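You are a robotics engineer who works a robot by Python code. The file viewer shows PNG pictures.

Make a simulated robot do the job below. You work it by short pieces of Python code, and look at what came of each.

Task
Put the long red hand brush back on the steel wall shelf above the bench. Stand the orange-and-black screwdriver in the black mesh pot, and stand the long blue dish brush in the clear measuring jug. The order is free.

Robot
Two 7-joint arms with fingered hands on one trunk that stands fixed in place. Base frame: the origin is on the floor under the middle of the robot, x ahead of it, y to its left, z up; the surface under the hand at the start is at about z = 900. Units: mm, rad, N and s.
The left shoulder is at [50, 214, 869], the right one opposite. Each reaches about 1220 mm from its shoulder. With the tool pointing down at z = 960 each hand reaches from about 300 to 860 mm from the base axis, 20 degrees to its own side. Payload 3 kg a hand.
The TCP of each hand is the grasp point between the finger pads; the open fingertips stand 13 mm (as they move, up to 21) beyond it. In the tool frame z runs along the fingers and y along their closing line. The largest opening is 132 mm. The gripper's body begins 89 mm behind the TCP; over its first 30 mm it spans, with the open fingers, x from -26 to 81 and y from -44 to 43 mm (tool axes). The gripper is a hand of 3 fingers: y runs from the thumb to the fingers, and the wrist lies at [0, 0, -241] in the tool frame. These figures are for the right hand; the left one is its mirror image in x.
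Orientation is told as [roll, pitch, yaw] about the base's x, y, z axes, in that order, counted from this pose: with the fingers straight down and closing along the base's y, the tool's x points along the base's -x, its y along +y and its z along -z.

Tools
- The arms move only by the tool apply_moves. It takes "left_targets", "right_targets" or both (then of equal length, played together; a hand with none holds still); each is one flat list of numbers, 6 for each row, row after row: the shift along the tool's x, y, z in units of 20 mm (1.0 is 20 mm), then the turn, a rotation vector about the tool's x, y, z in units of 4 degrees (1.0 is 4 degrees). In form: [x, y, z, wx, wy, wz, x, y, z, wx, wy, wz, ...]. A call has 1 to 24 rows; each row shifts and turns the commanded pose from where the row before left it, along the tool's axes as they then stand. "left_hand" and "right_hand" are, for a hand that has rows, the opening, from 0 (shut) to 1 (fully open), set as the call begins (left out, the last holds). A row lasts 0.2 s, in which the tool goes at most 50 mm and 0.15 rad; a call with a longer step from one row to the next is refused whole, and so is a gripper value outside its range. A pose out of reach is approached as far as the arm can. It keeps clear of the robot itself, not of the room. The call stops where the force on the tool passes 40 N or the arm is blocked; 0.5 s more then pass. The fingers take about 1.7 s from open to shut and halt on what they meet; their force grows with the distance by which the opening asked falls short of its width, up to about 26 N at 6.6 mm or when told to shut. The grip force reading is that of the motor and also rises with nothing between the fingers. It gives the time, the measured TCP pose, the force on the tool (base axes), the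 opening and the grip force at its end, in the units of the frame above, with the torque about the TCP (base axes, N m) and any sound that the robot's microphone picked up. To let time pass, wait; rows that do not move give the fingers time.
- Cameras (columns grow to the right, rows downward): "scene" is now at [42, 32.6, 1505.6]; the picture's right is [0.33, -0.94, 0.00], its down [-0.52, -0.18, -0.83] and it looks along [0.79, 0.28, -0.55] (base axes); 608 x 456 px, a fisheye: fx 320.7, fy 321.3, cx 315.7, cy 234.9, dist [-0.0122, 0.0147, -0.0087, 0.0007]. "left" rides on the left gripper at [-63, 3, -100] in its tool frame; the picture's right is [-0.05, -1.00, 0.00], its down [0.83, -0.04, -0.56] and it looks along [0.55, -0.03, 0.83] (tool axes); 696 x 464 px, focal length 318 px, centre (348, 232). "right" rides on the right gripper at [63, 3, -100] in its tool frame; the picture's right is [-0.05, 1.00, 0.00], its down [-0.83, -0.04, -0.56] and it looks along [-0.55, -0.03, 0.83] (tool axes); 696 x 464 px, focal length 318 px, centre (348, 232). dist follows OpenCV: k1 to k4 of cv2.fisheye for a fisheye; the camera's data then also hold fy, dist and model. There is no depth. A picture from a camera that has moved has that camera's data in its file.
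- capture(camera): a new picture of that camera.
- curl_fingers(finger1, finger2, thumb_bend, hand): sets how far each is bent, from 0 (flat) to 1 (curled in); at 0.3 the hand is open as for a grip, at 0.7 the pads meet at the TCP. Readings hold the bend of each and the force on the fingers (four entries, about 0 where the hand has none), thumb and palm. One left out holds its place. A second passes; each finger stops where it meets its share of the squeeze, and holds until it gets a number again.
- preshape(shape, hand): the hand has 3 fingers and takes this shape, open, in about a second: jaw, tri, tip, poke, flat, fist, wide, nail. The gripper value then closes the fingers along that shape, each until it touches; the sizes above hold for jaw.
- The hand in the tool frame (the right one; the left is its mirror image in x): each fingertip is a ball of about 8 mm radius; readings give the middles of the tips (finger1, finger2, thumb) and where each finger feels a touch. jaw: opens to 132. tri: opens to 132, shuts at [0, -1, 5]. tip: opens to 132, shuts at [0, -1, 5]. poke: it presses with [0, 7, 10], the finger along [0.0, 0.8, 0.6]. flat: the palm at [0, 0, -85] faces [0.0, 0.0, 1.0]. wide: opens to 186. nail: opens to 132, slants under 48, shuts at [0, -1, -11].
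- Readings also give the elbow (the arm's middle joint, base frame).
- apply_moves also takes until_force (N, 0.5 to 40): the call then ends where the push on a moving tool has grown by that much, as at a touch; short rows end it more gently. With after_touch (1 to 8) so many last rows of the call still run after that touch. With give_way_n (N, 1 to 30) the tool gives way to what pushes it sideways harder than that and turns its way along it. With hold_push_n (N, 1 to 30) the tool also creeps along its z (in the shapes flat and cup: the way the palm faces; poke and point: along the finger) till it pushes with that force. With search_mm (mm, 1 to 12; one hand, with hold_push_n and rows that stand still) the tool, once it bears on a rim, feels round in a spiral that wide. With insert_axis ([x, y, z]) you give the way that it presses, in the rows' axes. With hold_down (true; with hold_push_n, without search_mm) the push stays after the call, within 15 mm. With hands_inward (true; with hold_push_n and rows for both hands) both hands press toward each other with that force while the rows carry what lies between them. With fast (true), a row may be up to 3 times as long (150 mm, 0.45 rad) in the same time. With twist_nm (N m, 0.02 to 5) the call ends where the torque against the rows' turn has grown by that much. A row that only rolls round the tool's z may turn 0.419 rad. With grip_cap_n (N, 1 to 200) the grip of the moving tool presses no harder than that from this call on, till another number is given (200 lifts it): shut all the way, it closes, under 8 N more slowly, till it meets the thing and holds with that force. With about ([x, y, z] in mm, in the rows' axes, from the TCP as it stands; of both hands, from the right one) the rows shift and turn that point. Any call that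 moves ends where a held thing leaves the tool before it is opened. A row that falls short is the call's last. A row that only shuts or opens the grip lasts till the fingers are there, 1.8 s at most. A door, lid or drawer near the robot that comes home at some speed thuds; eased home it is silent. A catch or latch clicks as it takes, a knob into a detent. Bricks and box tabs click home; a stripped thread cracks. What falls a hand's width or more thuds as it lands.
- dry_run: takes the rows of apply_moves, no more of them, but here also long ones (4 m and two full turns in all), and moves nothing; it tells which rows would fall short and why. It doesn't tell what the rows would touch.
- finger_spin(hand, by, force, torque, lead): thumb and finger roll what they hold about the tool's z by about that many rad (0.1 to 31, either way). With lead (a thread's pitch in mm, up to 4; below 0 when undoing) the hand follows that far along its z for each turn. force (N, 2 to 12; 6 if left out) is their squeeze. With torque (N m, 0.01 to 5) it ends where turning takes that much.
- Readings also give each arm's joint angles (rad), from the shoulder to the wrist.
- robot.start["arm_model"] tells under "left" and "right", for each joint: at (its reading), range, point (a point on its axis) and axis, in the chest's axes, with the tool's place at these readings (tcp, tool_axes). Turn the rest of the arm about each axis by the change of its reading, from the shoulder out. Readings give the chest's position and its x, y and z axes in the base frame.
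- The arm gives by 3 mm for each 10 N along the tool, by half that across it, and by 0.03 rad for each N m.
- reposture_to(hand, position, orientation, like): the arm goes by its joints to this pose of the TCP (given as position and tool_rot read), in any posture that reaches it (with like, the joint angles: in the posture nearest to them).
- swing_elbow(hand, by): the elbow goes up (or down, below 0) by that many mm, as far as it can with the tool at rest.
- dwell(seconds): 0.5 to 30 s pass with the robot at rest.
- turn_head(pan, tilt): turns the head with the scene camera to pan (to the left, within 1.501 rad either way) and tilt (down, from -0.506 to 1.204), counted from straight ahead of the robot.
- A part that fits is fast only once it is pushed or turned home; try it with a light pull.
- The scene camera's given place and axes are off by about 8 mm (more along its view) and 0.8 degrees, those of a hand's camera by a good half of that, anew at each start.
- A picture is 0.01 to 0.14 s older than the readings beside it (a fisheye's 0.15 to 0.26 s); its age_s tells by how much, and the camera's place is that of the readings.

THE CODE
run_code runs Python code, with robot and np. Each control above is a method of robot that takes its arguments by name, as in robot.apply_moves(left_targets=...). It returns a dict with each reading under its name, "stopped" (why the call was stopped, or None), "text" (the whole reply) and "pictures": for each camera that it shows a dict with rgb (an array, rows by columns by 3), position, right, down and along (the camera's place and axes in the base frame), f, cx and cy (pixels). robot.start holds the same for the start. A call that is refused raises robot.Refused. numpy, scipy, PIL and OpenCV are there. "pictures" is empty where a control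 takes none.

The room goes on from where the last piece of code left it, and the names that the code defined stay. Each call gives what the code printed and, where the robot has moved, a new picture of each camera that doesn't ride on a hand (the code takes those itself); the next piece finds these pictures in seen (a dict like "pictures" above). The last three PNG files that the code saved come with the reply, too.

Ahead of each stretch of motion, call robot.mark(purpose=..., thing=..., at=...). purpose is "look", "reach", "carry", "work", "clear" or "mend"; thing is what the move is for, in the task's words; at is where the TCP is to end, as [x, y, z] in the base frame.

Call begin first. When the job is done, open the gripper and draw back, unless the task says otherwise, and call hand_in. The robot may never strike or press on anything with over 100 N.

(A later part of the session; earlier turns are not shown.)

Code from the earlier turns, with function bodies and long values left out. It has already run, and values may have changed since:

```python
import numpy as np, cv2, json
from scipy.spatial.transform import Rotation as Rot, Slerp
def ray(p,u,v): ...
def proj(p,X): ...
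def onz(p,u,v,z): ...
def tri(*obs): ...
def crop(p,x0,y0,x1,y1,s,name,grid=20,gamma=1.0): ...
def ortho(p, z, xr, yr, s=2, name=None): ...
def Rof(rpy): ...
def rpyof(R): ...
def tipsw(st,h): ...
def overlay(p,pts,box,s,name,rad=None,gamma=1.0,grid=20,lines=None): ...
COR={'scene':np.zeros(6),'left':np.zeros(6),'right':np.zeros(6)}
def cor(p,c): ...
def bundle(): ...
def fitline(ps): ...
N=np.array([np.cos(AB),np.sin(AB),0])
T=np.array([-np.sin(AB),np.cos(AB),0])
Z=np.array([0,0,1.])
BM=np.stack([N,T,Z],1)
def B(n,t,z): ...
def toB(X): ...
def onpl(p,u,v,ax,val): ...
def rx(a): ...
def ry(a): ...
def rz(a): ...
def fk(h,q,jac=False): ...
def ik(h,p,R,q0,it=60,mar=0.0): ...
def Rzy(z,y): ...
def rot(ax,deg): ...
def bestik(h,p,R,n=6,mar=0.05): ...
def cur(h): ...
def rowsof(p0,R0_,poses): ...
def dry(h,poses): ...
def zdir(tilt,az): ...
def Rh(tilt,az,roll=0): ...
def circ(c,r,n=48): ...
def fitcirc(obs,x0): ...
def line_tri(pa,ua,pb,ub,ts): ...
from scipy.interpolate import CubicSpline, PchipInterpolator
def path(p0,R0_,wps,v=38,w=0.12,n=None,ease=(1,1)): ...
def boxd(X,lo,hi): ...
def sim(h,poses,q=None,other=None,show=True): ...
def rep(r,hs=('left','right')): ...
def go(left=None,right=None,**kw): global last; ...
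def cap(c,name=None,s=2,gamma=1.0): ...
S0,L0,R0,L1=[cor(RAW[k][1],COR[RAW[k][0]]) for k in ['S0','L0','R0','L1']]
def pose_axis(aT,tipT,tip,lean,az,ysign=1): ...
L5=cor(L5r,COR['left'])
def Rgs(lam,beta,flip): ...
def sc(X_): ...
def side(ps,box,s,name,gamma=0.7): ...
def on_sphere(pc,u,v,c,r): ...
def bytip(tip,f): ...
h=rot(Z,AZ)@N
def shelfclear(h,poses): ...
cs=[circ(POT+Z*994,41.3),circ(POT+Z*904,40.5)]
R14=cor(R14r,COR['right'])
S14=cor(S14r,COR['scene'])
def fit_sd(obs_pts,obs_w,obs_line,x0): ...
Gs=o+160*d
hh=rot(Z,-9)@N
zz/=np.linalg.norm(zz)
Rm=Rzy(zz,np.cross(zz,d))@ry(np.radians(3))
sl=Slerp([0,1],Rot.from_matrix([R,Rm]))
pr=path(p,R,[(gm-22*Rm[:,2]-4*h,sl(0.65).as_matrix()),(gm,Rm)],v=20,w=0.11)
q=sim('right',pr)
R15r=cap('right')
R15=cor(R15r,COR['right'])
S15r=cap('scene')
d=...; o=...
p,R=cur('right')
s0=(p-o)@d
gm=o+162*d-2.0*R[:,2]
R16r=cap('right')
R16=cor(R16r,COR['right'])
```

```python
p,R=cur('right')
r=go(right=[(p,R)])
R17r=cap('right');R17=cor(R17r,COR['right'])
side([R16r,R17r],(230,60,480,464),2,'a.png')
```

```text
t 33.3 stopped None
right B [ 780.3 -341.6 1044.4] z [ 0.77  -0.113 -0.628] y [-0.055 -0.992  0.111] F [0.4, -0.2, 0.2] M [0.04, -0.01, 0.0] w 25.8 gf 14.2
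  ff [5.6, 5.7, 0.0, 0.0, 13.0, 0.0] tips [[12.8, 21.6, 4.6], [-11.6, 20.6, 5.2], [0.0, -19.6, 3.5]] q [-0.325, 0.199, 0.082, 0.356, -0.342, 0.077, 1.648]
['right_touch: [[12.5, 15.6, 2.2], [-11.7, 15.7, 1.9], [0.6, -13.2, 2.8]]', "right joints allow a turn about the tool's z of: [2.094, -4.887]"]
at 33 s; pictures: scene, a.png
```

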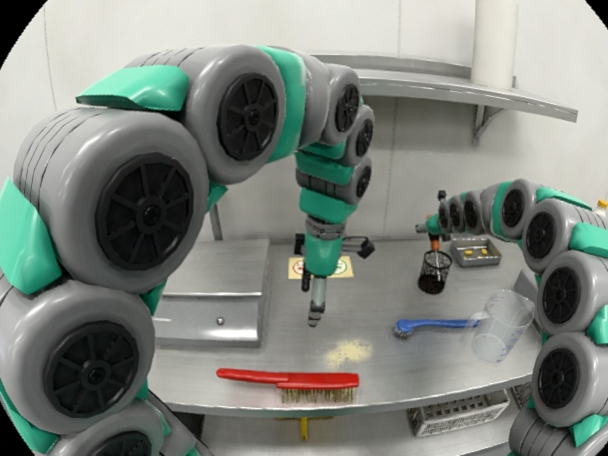

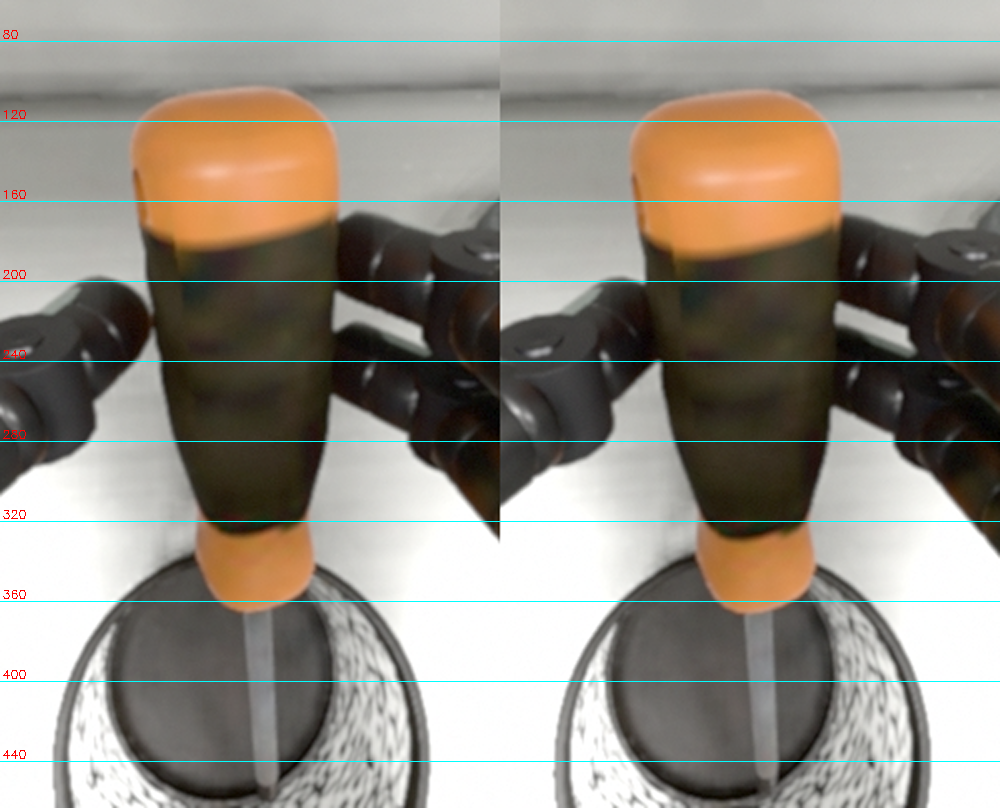

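```python
p,R=cur('right');POT=B(703.5,-340.5,0)
tipT=R.T@(o-p);gripT=np.array([0,0.5,0.7]);aT=(tipT-gripT)/np.linalg.norm(tipT-gripT);print(tipT)
def sdpose(off,z,lean,az):
    hh=rot(Z,az)@N;dd=-Z*np.cos(np.radians(lean))-hh*np.sin(np.radians(lean))
    a=R@aT;ax=np.cross(a,dd);Rr=Rot.from_rotvec(ax/np.linalg.norm(ax)*np.arccos(a@dd)).as_matrix()@R
    # keep the hand's heading by rolling about the screwdriver
    best=min(np.linspace(-15,15,61),key=lambda x:abs(np.degrees(np.arctan2((rot(dd,x)@Rr)[:,2]@T,(rot(dd,x)@Rr)[:,2]@N))+8.5))
    Rr=rot(dd,best)@Rr
    return POT+off*hh+z*Z-Rr@tipT,Rr
w1=sdpose(-30,927,34,2);w2=sdpose(-33,914,30.5,0)
pr=path(p,R,[w1,w2],v=14,w=0.07)
for pp,RR in pr: print(toB(pp+RR@tipT-POT),toB(pp))
q=sim('right',pr[-1:]);print(dry('right',pr))
robot.mark(purpose='mend',thing='orange-and-black screwdriver',at=(w2[0]-10*Z).round().tolist())
r=go(right=pr)
r=go(right=[(w2[0]-k*Z,w2[1]) for k in (3,6,8,10,12,14,16,18)],until_force=2.0)
p2,R2=cur('right');print(toB(p2+R2@tipT-POT))
R18r=cap('right');R18=cor(R18r,COR['right']);S18r=cap('scene')
overlay(R18,[p2+R2@tipT],(0,0,696,464),2,'a.png',gamma=0.6,grid=40,lines=[circ(B(703.5,-340.5,996),37.3),circ(B(703.5,-340.5,904),37.3)])
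crop(S18r,405,205,465,300,10,'b.png',gamma=0.6,grid=10)
```

```text
[-160.87063568    3.00878894   -9.65234989]
[-32.1  -9.5 929.1] [ 779.  -340.6 1048.7]
[-30.5  -6.2 931.4] [ 775.2 -338.9 1055.9]
[-29.8  -2.8 929.9] [ 768.2 -337.9 1060.4]
[-3.040e+01 -5.000e-01  9.248e+02] [ 760.4 -338.  1060.2]
[-32.1  -0.  917.6] [ 754.5 -339.2 1055.8]
[-33.   0. 914.] [ 751.8 -339.9 1053.2]
0 [752.0, -340.0, 1053.0] [-0.17, 0.16, -0.08, 0.45, -0.25, -0.09, 1.89] err 0 0.0 shelf 235 12 arm 175
every row is in reach
right fingertips at the last pose, as now bent (base frame): [[840.0, -45.0, 1062.0], [830.0, -49.0, 1041.0], [823.0, -7.0, 1050.0]]
t 35.0 stopped None
right B [ 752.  -339.8 1052.3] z [ 0.885 -0.122 -0.45 ] y [-0.112 -0.992  0.05 ] F [0.0, -0.4, -0.1] M [0.0, 0.03, -0.04] w 25.7 gf 14.2
  ff [5.1, 5.7, 0.1, 0.0, 12.1, 0.1] tips [[12.4, 20.5, 3.9], [-11.6, 20.6, 5.2], [-0.1, -19.4, 4.2]] q [-0.19, 0.161, -0.051, 0.452, -0.204, -0.087, 1.787]
['right_touch: [[11.5, 14.3, 2.1], [-11.3, 16.3, 2.9], [-0.8, -13.1, 1.7]]', "right joints allow a turn about the tool's z of: [3.316, -6.283]"]
t 36.6 stopped stopped in row 6 (right hand): the force on the tool changed by as much as was asked; the commanded pose now lies on the row's line, as far along as the tool got
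right B [ 751.5 -340.1 1043.9] z [ 0.883 -0.132 -0.45 ] y [-0.123 -0.991  0.05 ] F [0.3, -0.5, -0.6] M [0.02, 0.0, 0.0] w 25.7 gf 14.1
  ff [5.6, 5.5, 0.0, 0.0, 12.0, 0.0] tips [[12.4, 20.5, 3.9], [-11.6, 20.1, 3.6], [-0.1, -19.4, 4.2]] q [-0.175, 0.164, -0.079, 0.454, -0.201, -0.094, 1.836]
['right_touch: [[12.1, 14.7, 1.5], [-11.0, 15.1, 1.6], [0.5, -13.2, 2.1]]', "right joints allow a turn about the tool's z of: [3.142, -6.283]", "stopped in row 6 (right hand): the force on the tool changed by as much as was asked; the commanded pose now lies on the row's line, as far along as the tool got"]
[-3.37e+01  4.00e-01  9.05e+02]
at 37 s; pictures: scene, a.png, b.png
```

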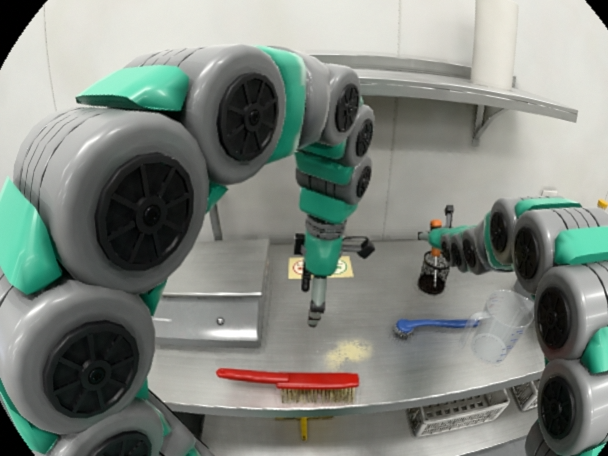

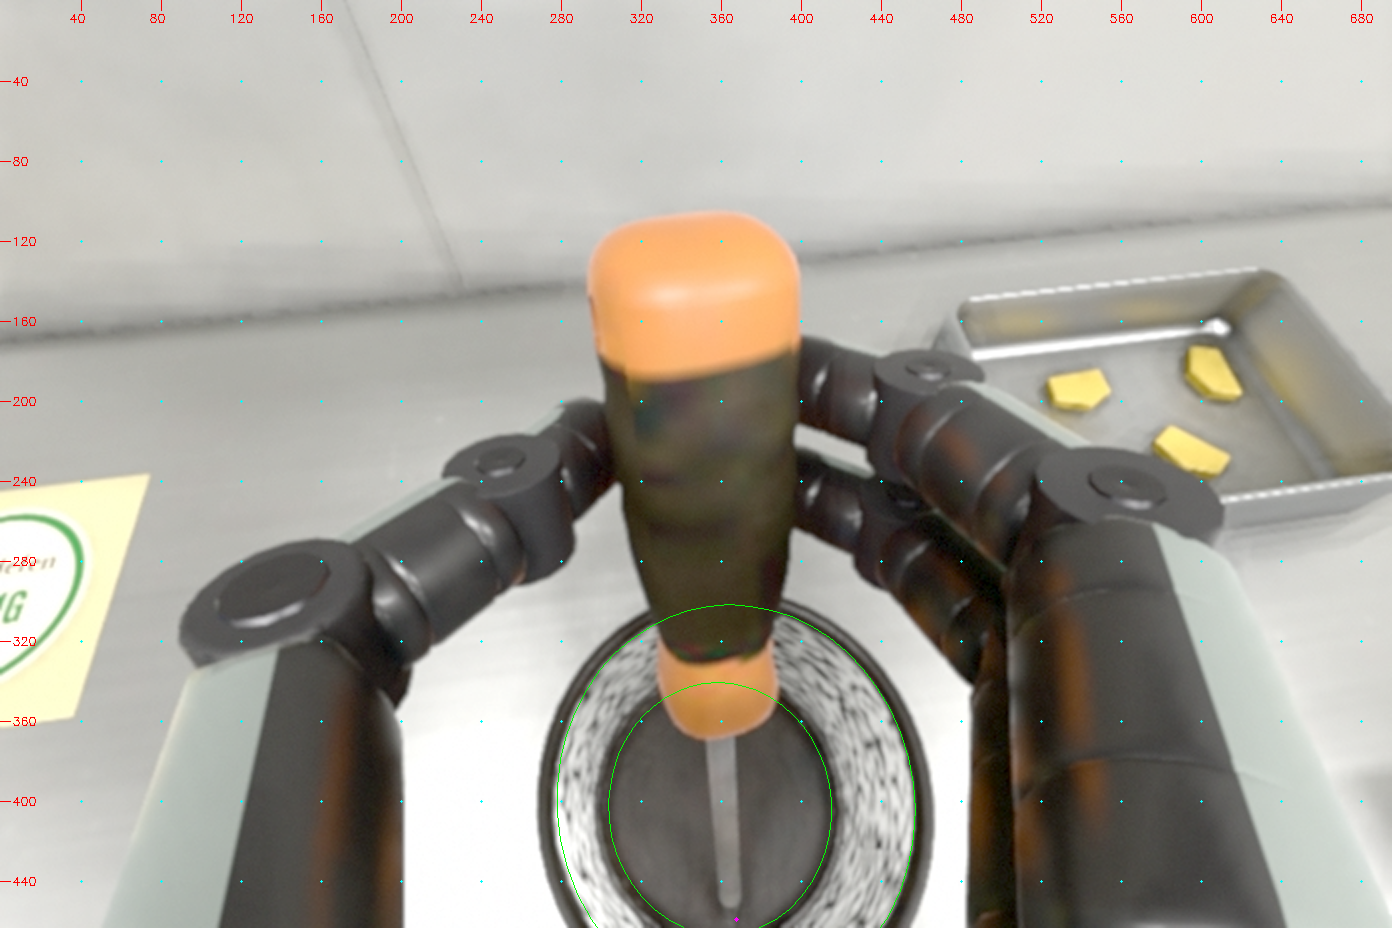

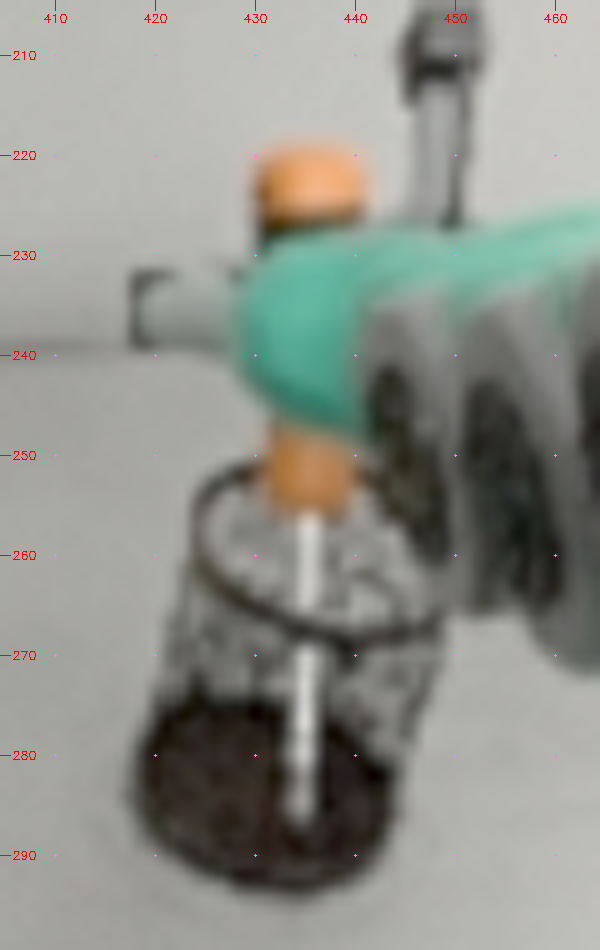

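```python
p,R=cur('right')
robot.mark(purpose='clear',thing='orange-and-black screwdriver',at=(p-80*R[:,2]).round().tolist())
r=go(right=[(p,R)]*2,right_hand=0.38)
R19r=cap('right');R19=cor(R19r,COR['right']);S19r=cap('scene')
overlay(R19,[],(0,0,696,464),2,'a.png',gamma=0.6,grid=40,lines=[circ(B(703.5,-340.5,996),37.3),circ(B(703.5,-340.5,904),37.3)])
crop(S19r,405,205,465,300,10,'b.png',gamma=0.6,grid=10)
```

```text
t 38.2 stopped None
right B [ 751.5 -340.1 1044.1] z [ 0.884 -0.129 -0.45 ] y [-0.12  -0.992  0.049] F [-0.5, 1.5, 0.1] M [0.02, 0.01, -0.01] w 50.4 gf 0.1
  ff [0.1, 0.0, 0.0, 0.0, 0.0, 0.0] tips [[11.7, 33.0, 4.1], [-12.6, 33.0, 4.3], [-0.9, -34.1, 4.3]] q [-0.175, 0.164, -0.08, 0.454, -0.201, -0.094, 1.836]
["right joints allow a turn about the tool's z of: [3.142, -6.283]"]
at 38 s; pictures: scene, a.png, b.png
```

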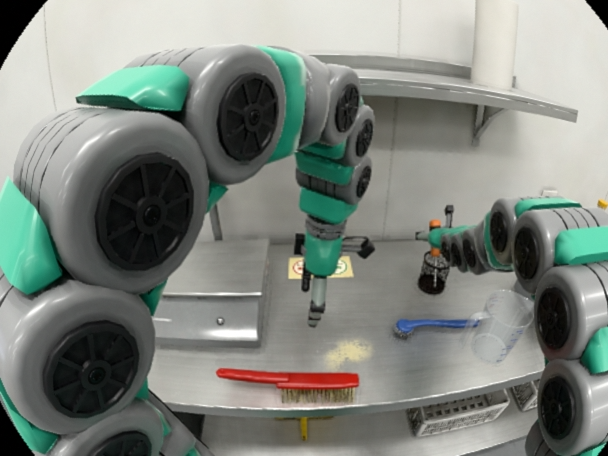

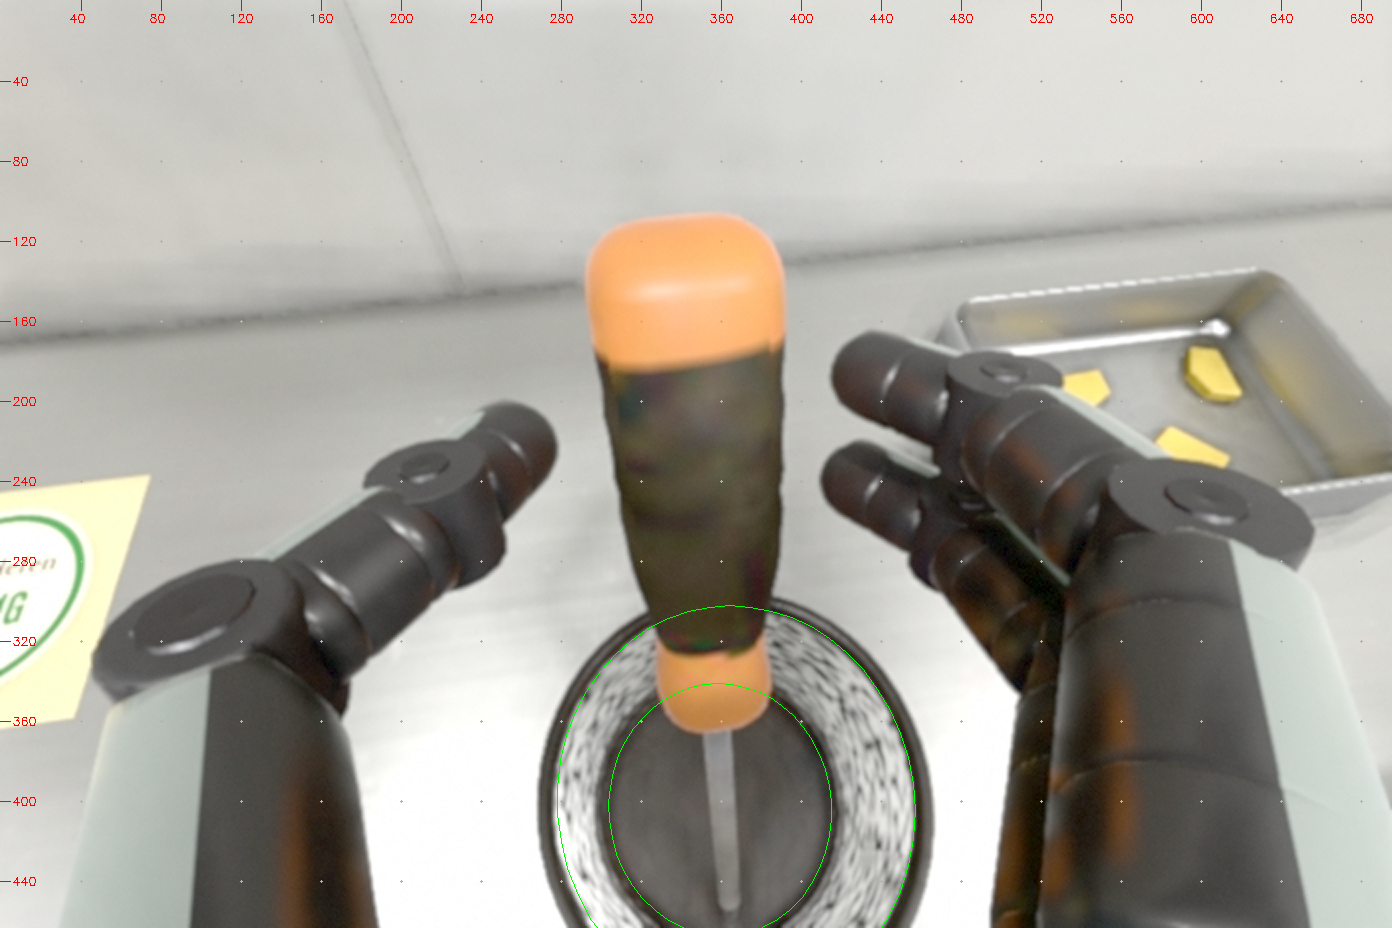

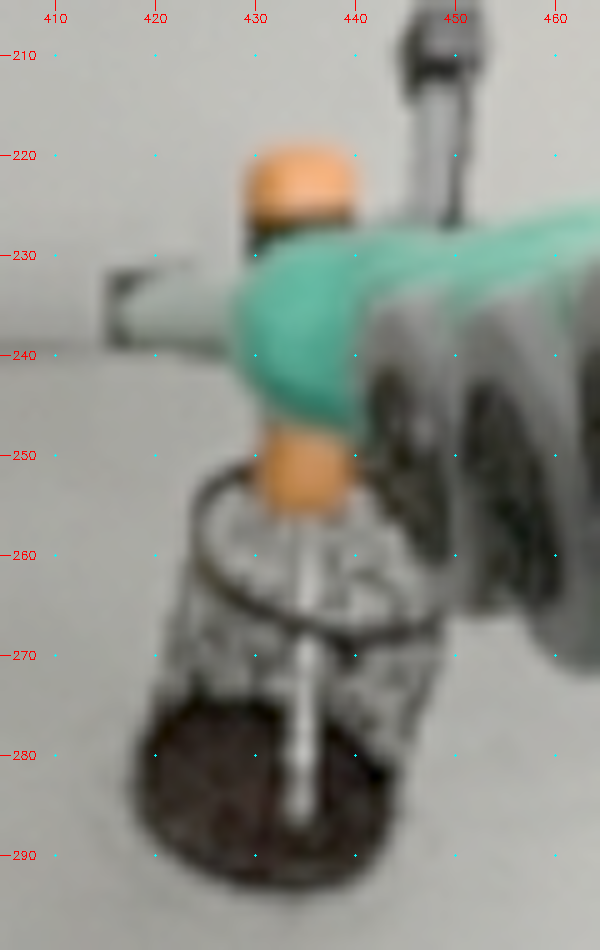

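```python
p,R=cur('right')
Rdb=Rzy(-Z,N);gdb=B(534.5,-255,937);predb=gdb+75*Z
sl=Slerp([0,1],Rot.from_matrix([R,Rdb]));print(np.degrees((Rot.from_matrix(Rdb@R.T)).magnitude()))
wp=[(p-55*R[:,2]+8*Z,sl(0.04).as_matrix()),(B(625,-300,1085),sl(0.45).as_matrix()),(B(552,-262,1045),sl(0.88).as_matrix()),(predb,Rdb)]
pr=path(p,R,wp,v=32,w=0.13)
q=sim('right',pr);print(dry('right',pr+[(gdb,Rdb)]))
q=sim('right',[(gdb,Rdb)],q)
JUG=B(452.5,-424.5,0)
tipT=Rdb.T@(B(535,-437,907)-gdb);aT=tipT/np.linalg.norm(tipT);print(tipT)
for az in (90,70,55,40,20):
    hh=rot(Z,az)@N
    pa,Ra=pose_axis(aT,tipT,JUG-20*hh+Z*1062,20,az,-1);pe,Re=pose_axis(aT,tipT,JUG-38*hh+Z*907,26,az,-1)
    pp=path(gdb,Rdb,[(gdb+100*Z,Rdb),(pa,Ra)]);p2=path(pa,Ra,[(pe,Re)])
    qq=sim('right',pp,q,show=False);print(az,len(pp),toB(pa),qq.round(2),ik('right',pa,Ra,qq)[1:]);qq=sim('right',p2,qq,show=False);print('   ',toB(pe),qq.round(2),ik('right',pe,Re,qq)[1:],(Re[:,0]@BM).round(2))
```

```text
109.89969825230436
0 [743.0, -339.0, 1051.0] [-0.18, 0.15, -0.06, 0.46, -0.23, -0.09, 1.83] err 0 0.0 shelf 240 12 arm 179
1 [725.0, -337.0, 1065.0] [-0.19, 0.13, -0.04, 0.47, -0.27, -0.09, 1.81] err 0 0.0 shelf 235 13 arm 187
2 [698.0, -332.0, 1078.0] [-0.21, 0.11, 0.01, 0.49, -0.36, -0.07, 1.76] err 0 0.0 shelf 232 13 arm 203
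3 [678.0, -326.0, 1081.0] [-0.24, 0.09, 0.1, 0.49, -0.52, -0.03, 1.67] err 0 0.0 shelf 228 13 arm 221
4 [666.0, -320.0, 1082.0] [-0.29, 0.09, 0.2, 0.47, -0.66, 0.03, 1.56] err 0 0.0 shelf 221 13 arm 229
5 [656.0, -316.0, 1084.0] [-0.37, 0.08, 0.3, 0.45, -0.77, 0.09, 1.43] err 0 0.0 shelf 211 13 arm 236
6 [647.0, -311.0, 1084.0] [-0.46, 0.07, 0.38, 0.43, -0.83, 0.15, 1.28] err 0 0.0 shelf 200 13 arm 240
7 [638.0, -306.0, 1085.0] [-0.55, 0.06, 0.44, 0.4, -0.85, 0.21, 1.14] err 0 0.0 shelf 189 13 arm 239
8 [628.0, -301.0, 1085.0] [-0.63, 0.05, 0.47, 0.37, -0.86, 0.27, 1.0] err 0 0.0 shelf 178 13 arm 237
9 [616.0, -296.0, 1084.0] [-0.7, 0.05, 0.49, 0.34, -0.85, 0.31, 0.88] err 0 0.0 shelf 168 13 arm 234
10 [605.0, -290.0, 1082.0] [-0.76, 0.05, 0.49, 0.32, -0.84, 0.35, 0.77] err 0 0.0 shelf 160 13 arm 229
11 [594.0, -284.0, 1077.0] [-0.81, 0.05, 0.49, 0.3, -0.84, 0.39, 0.67] err 0 0.0 shelf 153 13 arm 222
12 [583.0, -278.0, 1070.0] [-0.85, 0.06, 0.49, 0.29, -0.83, 0.42, 0.57] err 0 0.0 shelf 147 13 arm 215
13 [572.0, -272.0, 1063.0] [-0.89, 0.07, 0.48, 0.28, -0.82, 0.45, 0.48] err 0 0.0 shelf 144 13 arm 206
14 [562.0, -266.0, 1054.0] [-0.91, 0.08, 0.47, 0.27, -0.82, 0.48, 0.39] err 0 0.0 shelf 141 13 arm 195
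15 [552.0, -262.0, 1044.0] [-0.94, 0.09, 0.46, 0.26, -0.81, 0.5, 0.3] err 0 0.0 shelf 140 12 arm 181
16 [543.0, -258.0, 1030.0] [-0.95, 0.1, 0.45, 0.26, -0.82, 0.52, 0.23] err 0 0.0 shelf 136 12 arm 168
17 [537.0, -256.0, 1018.0] [-0.95, 0.11, 0.45, 0.26, -0.82, 0.52, 0.19] err 0 0.0 shelf 136 12 arm 159
18 [534.0, -255.0, 1012.0] [-0.95, 0.11, 0.45, 0.26, -0.83, 0.52, 0.17] err 0 0.0 shelf 137 12 arm 155
every row is in reach
right fingertips at the last pose, as now bent (base frame): [[618.0, -8.0, 931.0], [627.0, -30.0, 931.0], [560.0, -45.0, 932.0]]
0 [534.0, -255.0, 937.0] [-0.89, 0.13, 0.48, 0.31, -0.88, 0.46, 0.23] err 0 0.0 shelf 182 12 arm 169
[-182.     0.5   30. ]
90 15 [ 452.5 -381.4 1235.3] [ 0.83  0.23 -0.32  0.4   1.18  0.68 -0.83] (np.float64(43.819454021561704), np.float64(17.184059544381117))
    [ 452.5 -381.6 1072.8] [ 0.2   0.23  0.14  0.26  0.53  0.67 -0.61] (np.float64(0.00010378675917529632), np.float64(1.4797484084314891e-05)) [0.   0.58 0.82]
70 16 [ 467.2 -384.  1235.3] [-0.25  0.14  0.44  0.17  0.29  0.68 -0.04] (np.float64(0.005582078237127878), np.float64(0.0012891798168700426))
    [ 467.2 -384.2 1072.8] [-0.15  0.14  0.47  0.29  0.07  0.55 -0.27] (np.float64(6.447465718414084e-05), np.float64(1.1212175854621316e-05)) [0.2  0.54 0.82]
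55 16 [ 477.2 -389.2 1235.3] [-0.66 -0.03  0.63  0.18 -0.35  0.56  0.27] (np.float64(5.9147525707724295e-05), np.float64(1.156039019631073e-05))
    [ 477.1 -389.4 1072.8] [-0.24  0.06  0.63  0.33 -0.26  0.45  0.05] (np.float64(0.014091646720171255), np.float64(0.002528682482366786)) [0.33 0.47 0.82]
40 18 [ 485.5 -396.8 1235.3] [-0.43 -0.05  0.63  0.29 -0.43  0.43  0.51] (np.float64(0.00019383983647628528), np.float64(2.1925521043471892e-05))
    [ 485.3 -396.9 1072.8] [-0.08  0.04  0.63  0.41 -0.36  0.33  0.29] (np.float64(8.947916547102078e-05), np.float64(1.6980456789480786e-05)) [0.45 0.37 0.82]
20 19 [ 493.  -409.8 1235.3] [-0.26 -0.08  0.63  0.4  -0.73  0.29  0.98] (np.float64(0.0001502138649155214), np.float64(3.316836982259941e-05))
    [ 492.8 -409.8 1072.8] [ 0.08  0.01  0.63  0.51 -0.72  0.19  0.85] (np.float64(8.102414735704856e-05), np.float64(2.5800432031809908e-05)) [0.54 0.2  0.82]
at 38 s; pictures: scene
```

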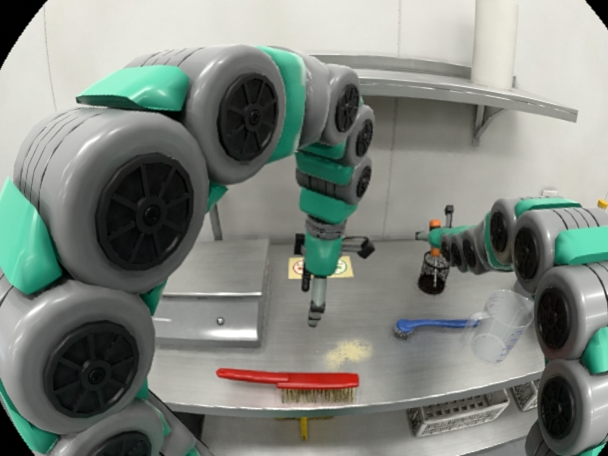

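```python
def tar(R,az0=None):
    z=R[:,2]@BM;tilt=np.degrees(np.arccos(-z[2]));az=np.degrees(np.arctan2(z[1],z[0])) if az0 is None else az0
    M=Rh(tilt,az).T@R;return np.array([tilt,az,np.degrees(np.arctan2(M[1,0],M[0,0]))])
def path2(W,v=34,w=0.13,n=None,ease=(1,1),off=np.zeros(3)):
    # W rows: n,t,z,tilt,az,roll ; the position is that of the tool point off
    W=np.array(W,float)
    def ps(x):
        Rr=Rh(*x[3:]);return BM@x[:3]-Rr@off,Rr
    def dist(a,b): return max(np.linalg.norm(a[0]-b[0])/v,Rot.from_matrix(a[1].T@b[1]).magnitude()/w,1e-6)
    s=np.concatenate([[0],np.cumsum([dist(ps(W[i]),ps(W[i+1])) for i in range(len(W)-1)])])
    g=PchipInterpolator(s,W);ss=np.linspace(0,s[-1],200);PP=[ps(x) for x in g(ss)]
    c=np.concatenate([[0],np.cumsum([dist(PP[i],PP[i+1]) for i in range(199)])])
    if n is None: n=max(2,int(np.ceil(c[-1]+0.9*ease[0]+1.2*ease[1])))
    sp=np.ones(n)
    for i in range(n):
        if ease[0]: sp[i]=min(sp[i],(i+1)/2.7)
        if ease[1]: sp[i]=min(sp[i],(n-i)/3.3)
    u=np.interp(np.cumsum(sp)/sp.sum()*c[-1],c,ss);u[-1]=s[-1]
    return [ps(x) for x in g(u)]
p,R=cur('right');a0=tar(R);a0[2]%=360;print(a0)
W=[[*(p@BM),*a0],[*((p-55*R[:,2]+6*Z)@BM),a0[0]-4,-8,a0[2]-3],[625,-300,1080,35,-6.5,140],[552,-262,1045,7,-4,96],[*(predb@BM),0,-4,86]]
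pr=path2(W,v=32,w=0.135)
q=sim('right',pr);print(dry('right',pr+[(gdb,Rdb)]))
q=sim('right',[(gdb,Rdb)],q)
for az in (90,75,60,45,30):
    hh=rot(Z,az)@N
    pa,Ra=pose_axis(aT,tipT,JUG-20*hh+Z*1058,14,az,-1);pe,Re=pose_axis(aT,tipT,JUG-38*hh+Z*907,26,az,-1)
    pp=path(gdb,Rdb,[(gdb+100*Z,Rdb),(pa,Ra)]);p2=path(pa,Ra,[(pe,Re)])
    qq=sim('right',pp,q,show=False);print(az,len(pp),toB(pa),qq.round(2),np.round(ik('right',pa,Ra,qq)[1:]));qq=sim('right',p2,qq,show=False);print('   ',toB(pe),qq.round(2),np.round(ik('right',pe,Re,qq)[1:]))
```

```text
[ 63.25515754  -8.33542807 176.83871786]
0 [742.0, -339.0, 1051.0] [-0.18, 0.15, -0.07, 0.46, -0.22, -0.09, 1.83] err 0 0.0 shelf 239 12 arm 178
1 [725.0, -337.0, 1064.0] [-0.19, 0.13, -0.05, 0.47, -0.26, -0.07, 1.82] err 0 0.0 shelf 231 13 arm 182
2 [698.0, -332.0, 1075.0] [-0.21, 0.11, -0.02, 0.48, -0.32, -0.04, 1.78] err 0 0.0 shelf 223 13 arm 188
3 [677.0, -325.0, 1077.0] [-0.25, 0.1, 0.02, 0.47, -0.41, 0.01, 1.72] err 0 0.0 shelf 215 13 arm 188
4 [663.0, -319.0, 1078.0] [-0.29, 0.09, 0.07, 0.46, -0.49, 0.06, 1.63] err 0 0.0 shelf 206 13 arm 187
5 [652.0, -314.0, 1079.0] [-0.34, 0.09, 0.11, 0.45, -0.56, 0.1, 1.54] err 0 0.0 shelf 196 13 arm 183
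6 [642.0, -309.0, 1080.0] [-0.4, 0.09, 0.16, 0.43, -0.61, 0.15, 1.43] err 0 0.0 shelf 186 13 arm 179
7 [632.0, -304.0, 1080.0] [-0.45, 0.08, 0.2, 0.42, -0.65, 0.2, 1.31] err 0 0.0 shelf 177 13 arm 176
8 [622.0, -298.0, 1080.0] [-0.51, 0.08, 0.24, 0.4, -0.68, 0.25, 1.19] err 0 0.0 shelf 168 13 arm 173
9 [611.0, -293.0, 1079.0] [-0.57, 0.08, 0.27, 0.38, -0.69, 0.29, 1.07] err 0 0.0 shelf 161 13 arm 170
10 [601.0, -288.0, 1076.0] [-0.62, 0.08, 0.29, 0.37, -0.71, 0.32, 0.95] err 0 0.0 shelf 155 13 arm 168
11 [591.0, -282.0, 1073.0] [-0.66, 0.09, 0.31, 0.35, -0.71, 0.36, 0.83] err 0 0.0 shelf 150 13 arm 166
12 [582.0, -277.0, 1068.0] [-0.7, 0.09, 0.33, 0.34, -0.72, 0.39, 0.71] err 0 0.0 shelf 146 13 arm 163
13 [573.0, -272.0, 1062.0] [-0.74, 0.09, 0.34, 0.32, -0.72, 0.42, 0.59] err 0 0.0 shelf 143 13 arm 160
14 [563.0, -267.0, 1054.0] [-0.78, 0.1, 0.35, 0.31, -0.72, 0.45, 0.47] err 0 0.0 shelf 141 13 arm 158
15 [553.0, -263.0, 1046.0] [-0.81, 0.11, 0.36, 0.29, -0.71, 0.47, 0.35] err 0 0.0 shelf 139 12 arm 155
16 [544.0, -259.0, 1033.0] [-0.84, 0.12, 0.38, 0.28, -0.71, 0.49, 0.25] err 0 0.0 shelf 135 12 arm 154
17 [538.0, -256.0, 1019.0] [-0.85, 0.12, 0.38, 0.28, -0.71, 0.5, 0.18] err 0 0.0 shelf 135 12 arm 154
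18 [534.0, -255.0, 1012.0] [-0.85, 0.13, 0.39, 0.28, -0.71, 0.51, 0.15] err 0 0.0 shelf 135 12 arm 155
every row is in reach
right fingertips at the last pose, as now bent (base frame): [[618.0, -8.0, 931.0], [627.0, -30.0, 931.0], [560.0, -45.0, 932.0]]
0 [534.0, -255.0, 937.0] [-0.79, 0.14, 0.41, 0.33, -0.76, 0.44, 0.2] err 0 0.0 shelf 181 12 arm 166
90 16 [ 452.5 -399.9 1237. ] [ 0.15  0.23  0.33  0.27  0.47  0.68 -0.31] [270.  34.]
    [ 452.5 -381.6 1072.8] [-0.6   0.12  0.63  0.16  2.86 -0.68  2.74] [19.  5.]
75 16 [ 458.9 -400.7 1237. ] [ 0.51  0.2   0.04  0.29  1.    0.68 -0.35] [73. 10.]
    [ 463.6 -383.1 1072.8] [ 0.26  0.19  0.14  0.33  0.59  0.58 -0.53] [0. 0.]
60 17 [ 464.8 -403.2 1237. ] [-0.57  0.03  0.63  0.15 -0.12  0.62  0.11] [0. 0.]
    [ 473.9 -387.4 1072.8] [-0.3   0.07  0.63  0.3  -0.24  0.49 -0.03] [0. 0.]
45 18 [ 469.9 -407.1 1237. ] [-0.31 -0.02  0.63  0.29 -0.2   0.46  0.29] [0. 0.]
    [ 482.8 -394.2 1072.8] [-0.12  0.04  0.62  0.39 -0.3   0.36  0.19] [0. 0.]
30 19 [ 473.8 -412.2 1237. ] [-0.13 -0.05  0.63  0.39 -0.32  0.32  0.52] [0. 0.]
    [ 489.6 -403.1 1072.8] [ 0.03  0.03  0.61  0.47 -0.42  0.25  0.47] [0. 0.]
at 38 s; pictures: scene
```

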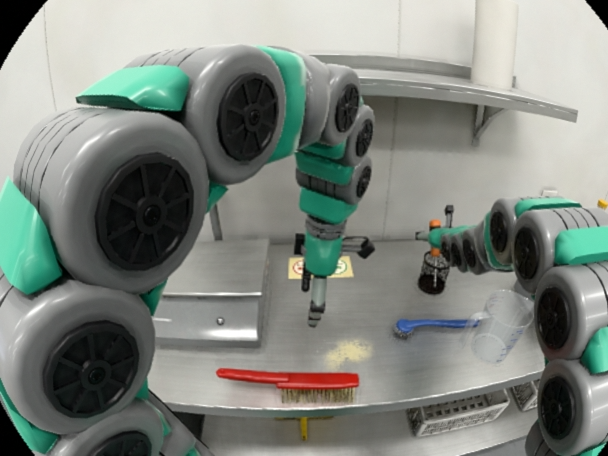

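```python
W=[[*(p@BM),*a0],[*((p-55*R[:,2]+4*Z)@BM),a0[0]-8,-10,a0[2]],[640,-305,1078,25,-11,168],[560,-265,1052,4,-8,112],[*(predb@BM),0,-4,86]]
pr=path2(W,v=32,w=0.142)
q=sim('right',pr);print(dry('right',pr))
print([np.degrees(Rot.from_matrix(a[1].T@b[1]).magnitude()).round(1) for a,b in zip(pr[:-1],pr[1:])])
q=sim('right',[(gdb,Rdb)],q)
for az in (75,60,45,30,10):
    hh=rot(Z,az)@N
    pa,Ra=pose_axis(aT,tipT,JUG-20*hh+Z*1058,14,az,-1);pe,Re=pose_axis(aT,tipT,JUG-38*hh+Z*907,26,az,-1)
    pp=path(gdb,Rdb,[(gdb+100*Z,Rdb),(pa,Ra)]);p2=path(pa,Ra,[(pe,Re)])
    qq=sim('right',pp,q,show=False);print(az,len(pp),toB(pa),qq.round(2),np.round(ik('right',pa,Ra,qq)[1:]));qq=sim('right',p2,qq,show=False);print('   ',toB(pe),qq.round(2),np.round(ik('right',pe,Re,qq)[1:]))
```

```text
0 [742.0, -339.0, 1051.0] [-0.18, 0.15, -0.07, 0.46, -0.22, -0.08, 1.83] err 0 0.0 shelf 236 12 arm 176
1 [724.0, -337.0, 1063.0] [-0.2, 0.14, -0.05, 0.46, -0.23, -0.05, 1.83] err 0 0.0 shelf 223 13 arm 177
2 [696.0, -331.0, 1074.0] [-0.24, 0.12, -0.01, 0.45, -0.27, 0.02, 1.81] err 0 0.0 shelf 203 13 arm 176
3 [678.0, -325.0, 1076.0] [-0.29, 0.11, 0.04, 0.42, -0.31, 0.11, 1.77] err 0 0.0 shelf 180 13 arm 173
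4 [665.0, -318.0, 1077.0] [-0.35, 0.12, 0.08, 0.39, -0.33, 0.19, 1.71] err 0 0.0 shelf 156 13 arm 172
5 [652.0, -311.0, 1078.0] [-0.41, 0.13, 0.11, 0.35, -0.33, 0.27, 1.64] err 0 0.0 shelf 134 13 arm 171
6 [637.0, -303.0, 1078.0] [-0.46, 0.14, 0.14, 0.32, -0.34, 0.34, 1.55] err 0 0.0 shelf 118 13 arm 170
7 [622.0, -296.0, 1077.0] [-0.49, 0.15, 0.15, 0.3, -0.34, 0.39, 1.44] err 0 0.0 shelf 111 13 arm 169
8 [610.0, -290.0, 1074.0] [-0.52, 0.15, 0.17, 0.29, -0.35, 0.42, 1.31] err 0 0.0 shelf 109 13 arm 167
9 [600.0, -285.0, 1072.0] [-0.55, 0.15, 0.18, 0.28, -0.36, 0.44, 1.19] err 0 0.0 shelf 108 13 arm 166
10 [591.0, -280.0, 1069.0] [-0.57, 0.15, 0.19, 0.28, -0.37, 0.46, 1.06] err 0 0.0 shelf 109 13 arm 165
11 [583.0, -276.0, 1065.0] [-0.59, 0.15, 0.2, 0.27, -0.38, 0.47, 0.94] err 0 0.0 shelf 110 12 arm 163
12 [575.0, -272.0, 1061.0] [-0.61, 0.15, 0.21, 0.27, -0.4, 0.48, 0.81] err 0 0.0 shelf 111 12 arm 161
13 [567.0, -268.0, 1057.0] [-0.62, 0.15, 0.22, 0.27, -0.41, 0.49, 0.68] err 0 0.0 shelf 111 12 arm 159
14 [560.0, -265.0, 1052.0] [-0.64, 0.15, 0.23, 0.27, -0.42, 0.49, 0.56] err 0 0.0 shelf 113 12 arm 157
15 [552.0, -262.0, 1044.0] [-0.65, 0.15, 0.24, 0.28, -0.43, 0.5, 0.44] err 0 0.0 shelf 116 12 arm 155
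16 [545.0, -259.0, 1034.0] [-0.66, 0.15, 0.25, 0.29, -0.45, 0.49, 0.32] err 0 0.0 shelf 121 12 arm 154
17 [540.0, -257.0, 1023.0] [-0.67, 0.15, 0.26, 0.29, -0.47, 0.49, 0.21] err 0 0.0 shelf 127 12 arm 153
18 [536.0, -256.0, 1016.0] [-0.67, 0.15, 0.27, 0.3, -0.48, 0.48, 0.14] err 0 0.0 shelf 131 12 arm 153
19 [534.0, -255.0, 1012.0] [-0.67, 0.15, 0.27, 0.3, -0.49, 0.48, 0.1] err 0 0.0 shelf 134 12 arm 153
every row is in reach
right fingertips at the last pose, as now bent (base frame): [[618.0, -8.0, 1007.0], [627.0, -30.0, 1007.0], [560.0, -45.0, 1007.0]]
[np.float64(2.8), np.float64(6.2), np.float64(7.8), np.float64(7.8), np.float64(7.8), np.float64(7.8), np.float64(7.8), np.float64(7.8), np.float64(7.8), np.float64(7.8), np.float64(7.8), np.float64(7.8), np.float64(7.8), np.float64(7.8), np.float64(7.8), np.float64(7.8), np.float64(7.1), np.float64(4.7), np.float64(2.4)]
0 [534.0, -255.0, 937.0] [-0.63, 0.16, 0.28, 0.35, -0.52, 0.41, 0.14] err 0 0.0 shelf 179 12 arm 158
75 16 [ 458.9 -400.7 1237. ] [-0.01  0.2   0.41  0.23  0.48  0.68 -0.17] [101.  12.]
    [ 463.6 -383.1 1072.8] [ 0.26  0.19  0.14  0.33  0.59  0.58 -0.53] [0. 0.]
60 17 [ 464.8 -403.2 1237. ] [-0.57  0.03  0.63  0.15 -0.12  0.62  0.11] [0. 0.]
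    [ 473.9 -387.4 1072.8] [-0.3   0.07  0.63  0.3  -0.24  0.49 -0.03] [0. 0.]
45 18 [ 469.9 -407.1 1237. ] [-0.31 -0.02  0.63  0.29 -0.2   0.46  0.29] [0. 0.]
    [ 482.8 -394.2 1072.8] [-0.12  0.04  0.62  0.39 -0.3   0.36  0.19] [0. 0.]
30 19 [ 473.8 -412.2 1237. ] [-0.13 -0.05  0.63  0.39 -0.32  0.32  0.52] [0. 0.]
    [ 489.6 -403.1 1072.8] [ 0.03  0.03  0.61  0.47 -0.42  0.25  0.47] [0. 0.]
10 21 [ 476.8 -420.2 1237. ] [ 0.08 -0.07  0.54  0.5  -0.47  0.16  0.95] [0. 0.]
    [ 494.7 -417.1 1072.8] [ 0.17  0.01  0.47  0.56 -0.51  0.09  0.93] [0. 0.]
at 38 s; pictures: scene
```

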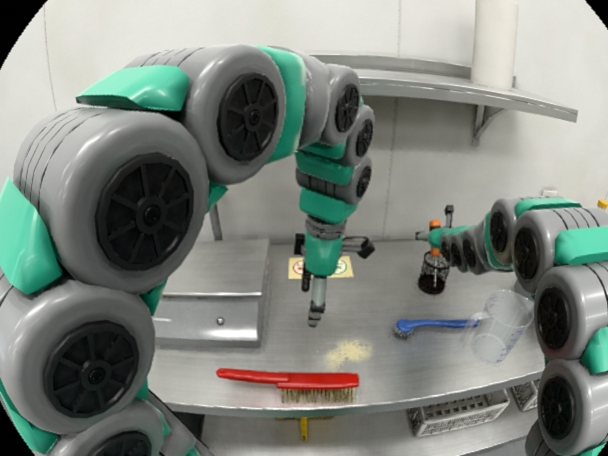

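```python
robot.mark(purpose='reach',thing='long blue dish brush',at=gdb.round().tolist())
r=go(right=pr)
R20r=cap('right');R20=cor(R20r,COR['right']);S20r=cap('scene')
overlay(R20,[B(534.5,-255,937),B(535,-437,907),B(533.5,-211,931),B(534.4,-310,930)],(0,0,696,464),2,'a.png',gamma=0.8,grid=40,lines=[circ(JUG+1041*Z,59),circ(JUG+900*Z,48)])
crop(S20r,380,190,560,380,5,'b.png',gamma=0.7)
```

```text
t 42.6 stopped None
right B [ 535.6 -253.5 1011.8] z [ 0.003 -0.002 -1.   ] y [ 1.    -0.003  0.003] F [0.4, -0.2, -0.5] M [0.0, -0.06, 0.01] w 50.3 gf 0.0
  ff [0.0, 0.0, 0.0, 0.0, 0.0, 0.0] tips [[11.7, 33.0, 4.1], [-12.6, 33.0, 4.3], [-0.9, -34.1, 4.3]] q [-0.613, 0.15, 0.227, 0.311, -0.41, 0.471, 0.08]
["right joints allow a turn about the tool's z of: [3.142, -3.142]"]
at 43 s; pictures: scene, a.png, b.png
```

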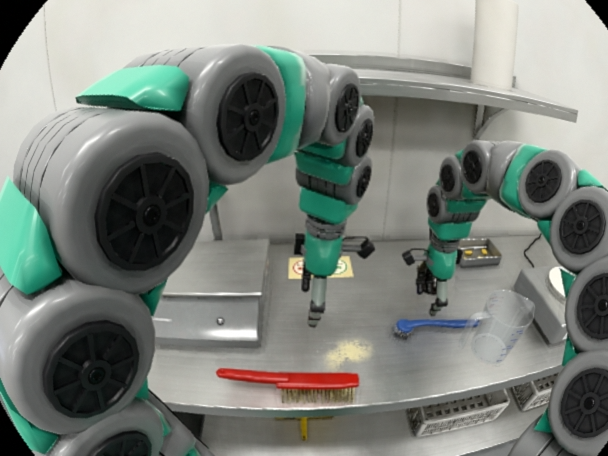

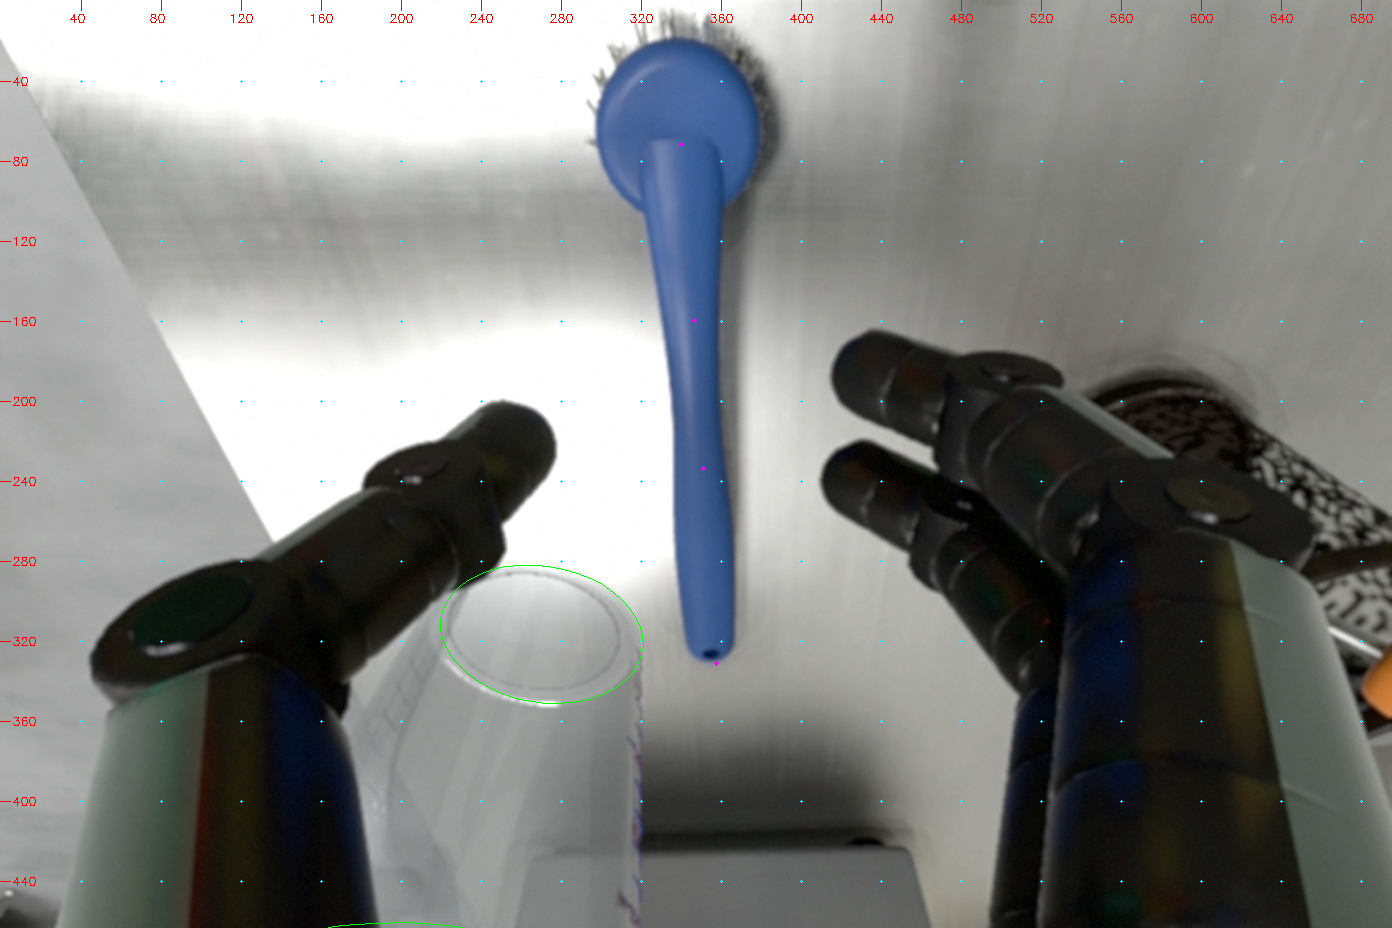

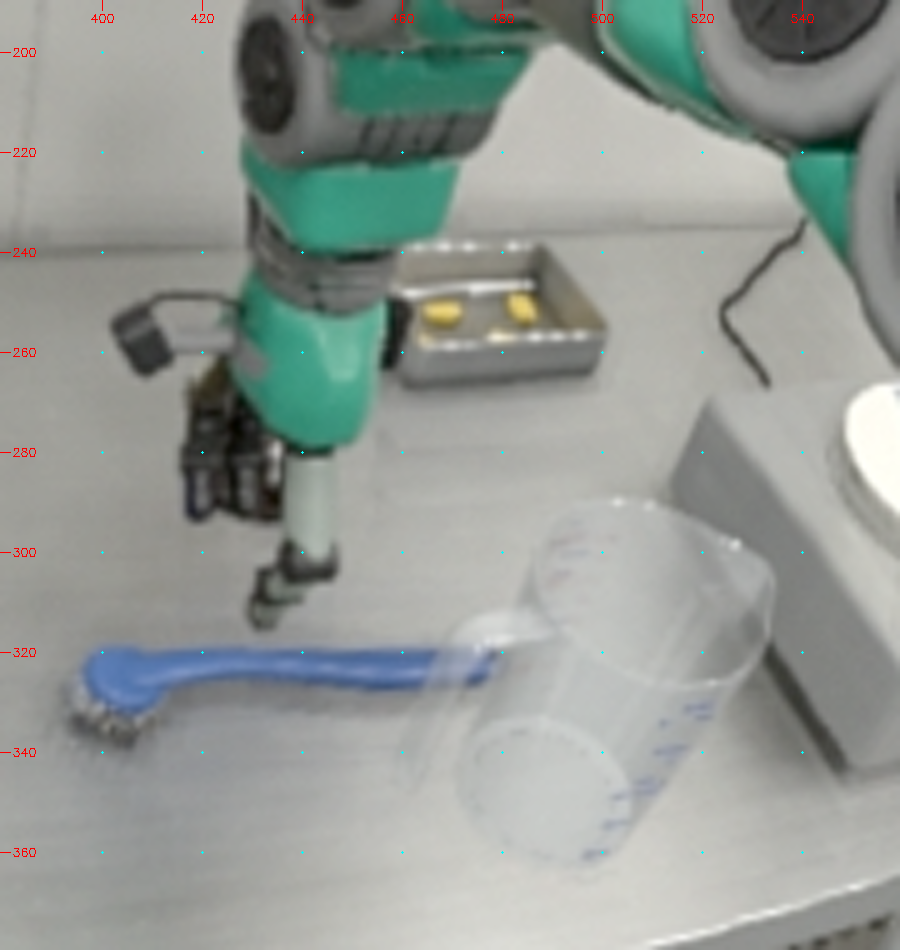

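```python
def prof(pc,t,zc=935,nc=534,ch='blue'):
    # silhouette edges of the blue handle across the section at t -> two tangent rays in the (n,z) plane
    ns=np.arange(nc-25,nc+25,0.1);uv=proj(pc,np.array([B(n_,t,zc) for n_ in ns])).astype(np.float32)
    c=cv2.remap(pc['rgb'],uv[None,:,0],uv[None,:,1],cv2.INTER_LINEAR)[0].astype(float)
    b=(c[:,2]-c[:,0])/(c.sum(1)+30);m=b>0.5*np.percentile(b,85)
    i=np.where(m)[0];return ns[i[0]],ns[i[-1]]
for t in (-243,-255,-267,-280):
    A=[];bb=[];ws=[]
    for nm,pc in (('R20',R20),('R0',R0),('L0',L0),('L1',L1),('L5',L5),('S0',S0)):
        try: a,b=prof(pc,t)
        except Exception as e: continue
        o_=pc['position']@BM;sl_=((a+b)/2-o_[0])/(935-o_[2]);w_=(b-a)*np.cos(np.arctan(sl_))
        ws.append((nm,round((a+b)/2,1),round(np.degrees(np.arctan(sl_))),round(w_,1)))
        if nm!='L5': A.append([1,-sl_]);bb.append((a+b)/2-sl_*935)
    print(t,np.linalg.lstsq(np.array(A),np.array(bb),rcond=None)[0].round(1),ws)
print('end',[toB(onz(R20,354.5,330.5,z)) for z in (904,908,912)],toB(tri((R20,354.7,326),(L5,505,45),(R0,372.5,183))[0]))
print('head',toB(onz(R20,338,19,930)),toB(onz(R20,338,108,930)))
```

```text
-243 [537.7 926.9] [('R20', np.float64(533.3), 2, np.float64(17.6)), ('R0', np.float64(533.3), -25, np.float64(17.8)), ('L0', np.float64(533.2), 21, np.float64(16.1)), ('L1', np.float64(552.6), 13, np.float64(11.9)), ('L5', np.float64(531.1), 17, np.float64(42.1)), ('S0', np.float64(530.9), -40, np.float64(17.6))]
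-255 [533.3 932.7] [('R20', np.float64(533.5), 2, np.float64(16.1)), ('R0', np.float64(532.9), -25, np.float64(17.1)), ('L0', np.float64(533.2), 21, np.float64(14.9)), ('L1', np.float64(534.8), 18, np.float64(45.9)), ('L5', np.float64(515.0), 20, np.float64(0.1)), ('S0', np.float64(530.9), -40, np.float64(16.7))]
-267 [532.7 932.6] [('R20', np.float64(533.7), 2, np.float64(14.8)), ('R0', np.float64(532.8), -25, np.float64(15.6)), ('L0', np.float64(533.9), 21, np.float64(14.4)), ('L1', np.float64(532.3), 19, np.float64(13.5)), ('L5', np.float64(540.7), 15, np.float64(24.8)), ('S0', np.float64(529.8), -40, np.float64(17.1))]
-280 [533.2 929.6] [('R20', np.float64(533.8), 2, np.float64(14.2)), ('R0', np.float64(532.1), -25, np.float64(14.7)), ('L0', np.float64(535.1), 21, np.float64(14.4)), ('L1', np.float64(534.5), 18, np.float64(15.2)), ('L5', np.float64(536.7), 16, np.float64(14.1)), ('S0', np.float64(527.6), -40, np.float64(16.9))]
end [array([ 532.3, -439.6,  904. ]), array([ 532.4, -434.7,  908. ]), array([ 532.5, -429.9,  912. ])] [ 533.9 -424.   912.3]
head [ 533.8 -189.   930. ] [ 531.1 -228.7  930. ]
at 43 s; pictures: none, as the robot has not moved
```

```python
gdb=B(533.5,-254,935.5)
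robot.mark(purpose='reach',thing='long blue dish brush',at=gdb.round().tolist())
r=go(right=path(*cur('right'),[(gdb,Rdb)],v=25),right_hand=0.27)
R21r=cap('right');R21=cor(R21r,COR['right'])
print('neck start',toB(tri((R20,339,69.5),(R21,338,120))[0]))
crop(R21r,0,0,696,464,2,'a.png',grid=40,gamma=0.8)
```

```text
t 44.2 stopped None
right B [ 533.4 -255.3  935.4] z [ 0.    -0.001 -1.   ] y [1.    0.004 0.   ] F [0.4, -0.7, -0.8] M [0.02, -0.02, -0.04] w 35.8 gf 0.0
  ff [0.0, 0.0, 0.0, 0.0, 0.1, 0.0] tips [[12.0, 25.5, 5.1], [-12.0, 25.9, 4.3], [0.4, -27.1, 3.4]] q [-0.586, 0.166, 0.248, 0.356, -0.463, 0.401, 0.117]
["right joints allow a turn about the tool's z of: [3.316, -3.142]"]
neck start [ 534.9 -204.3  987.4]
at 44 s; pictures: scene, a.png
```

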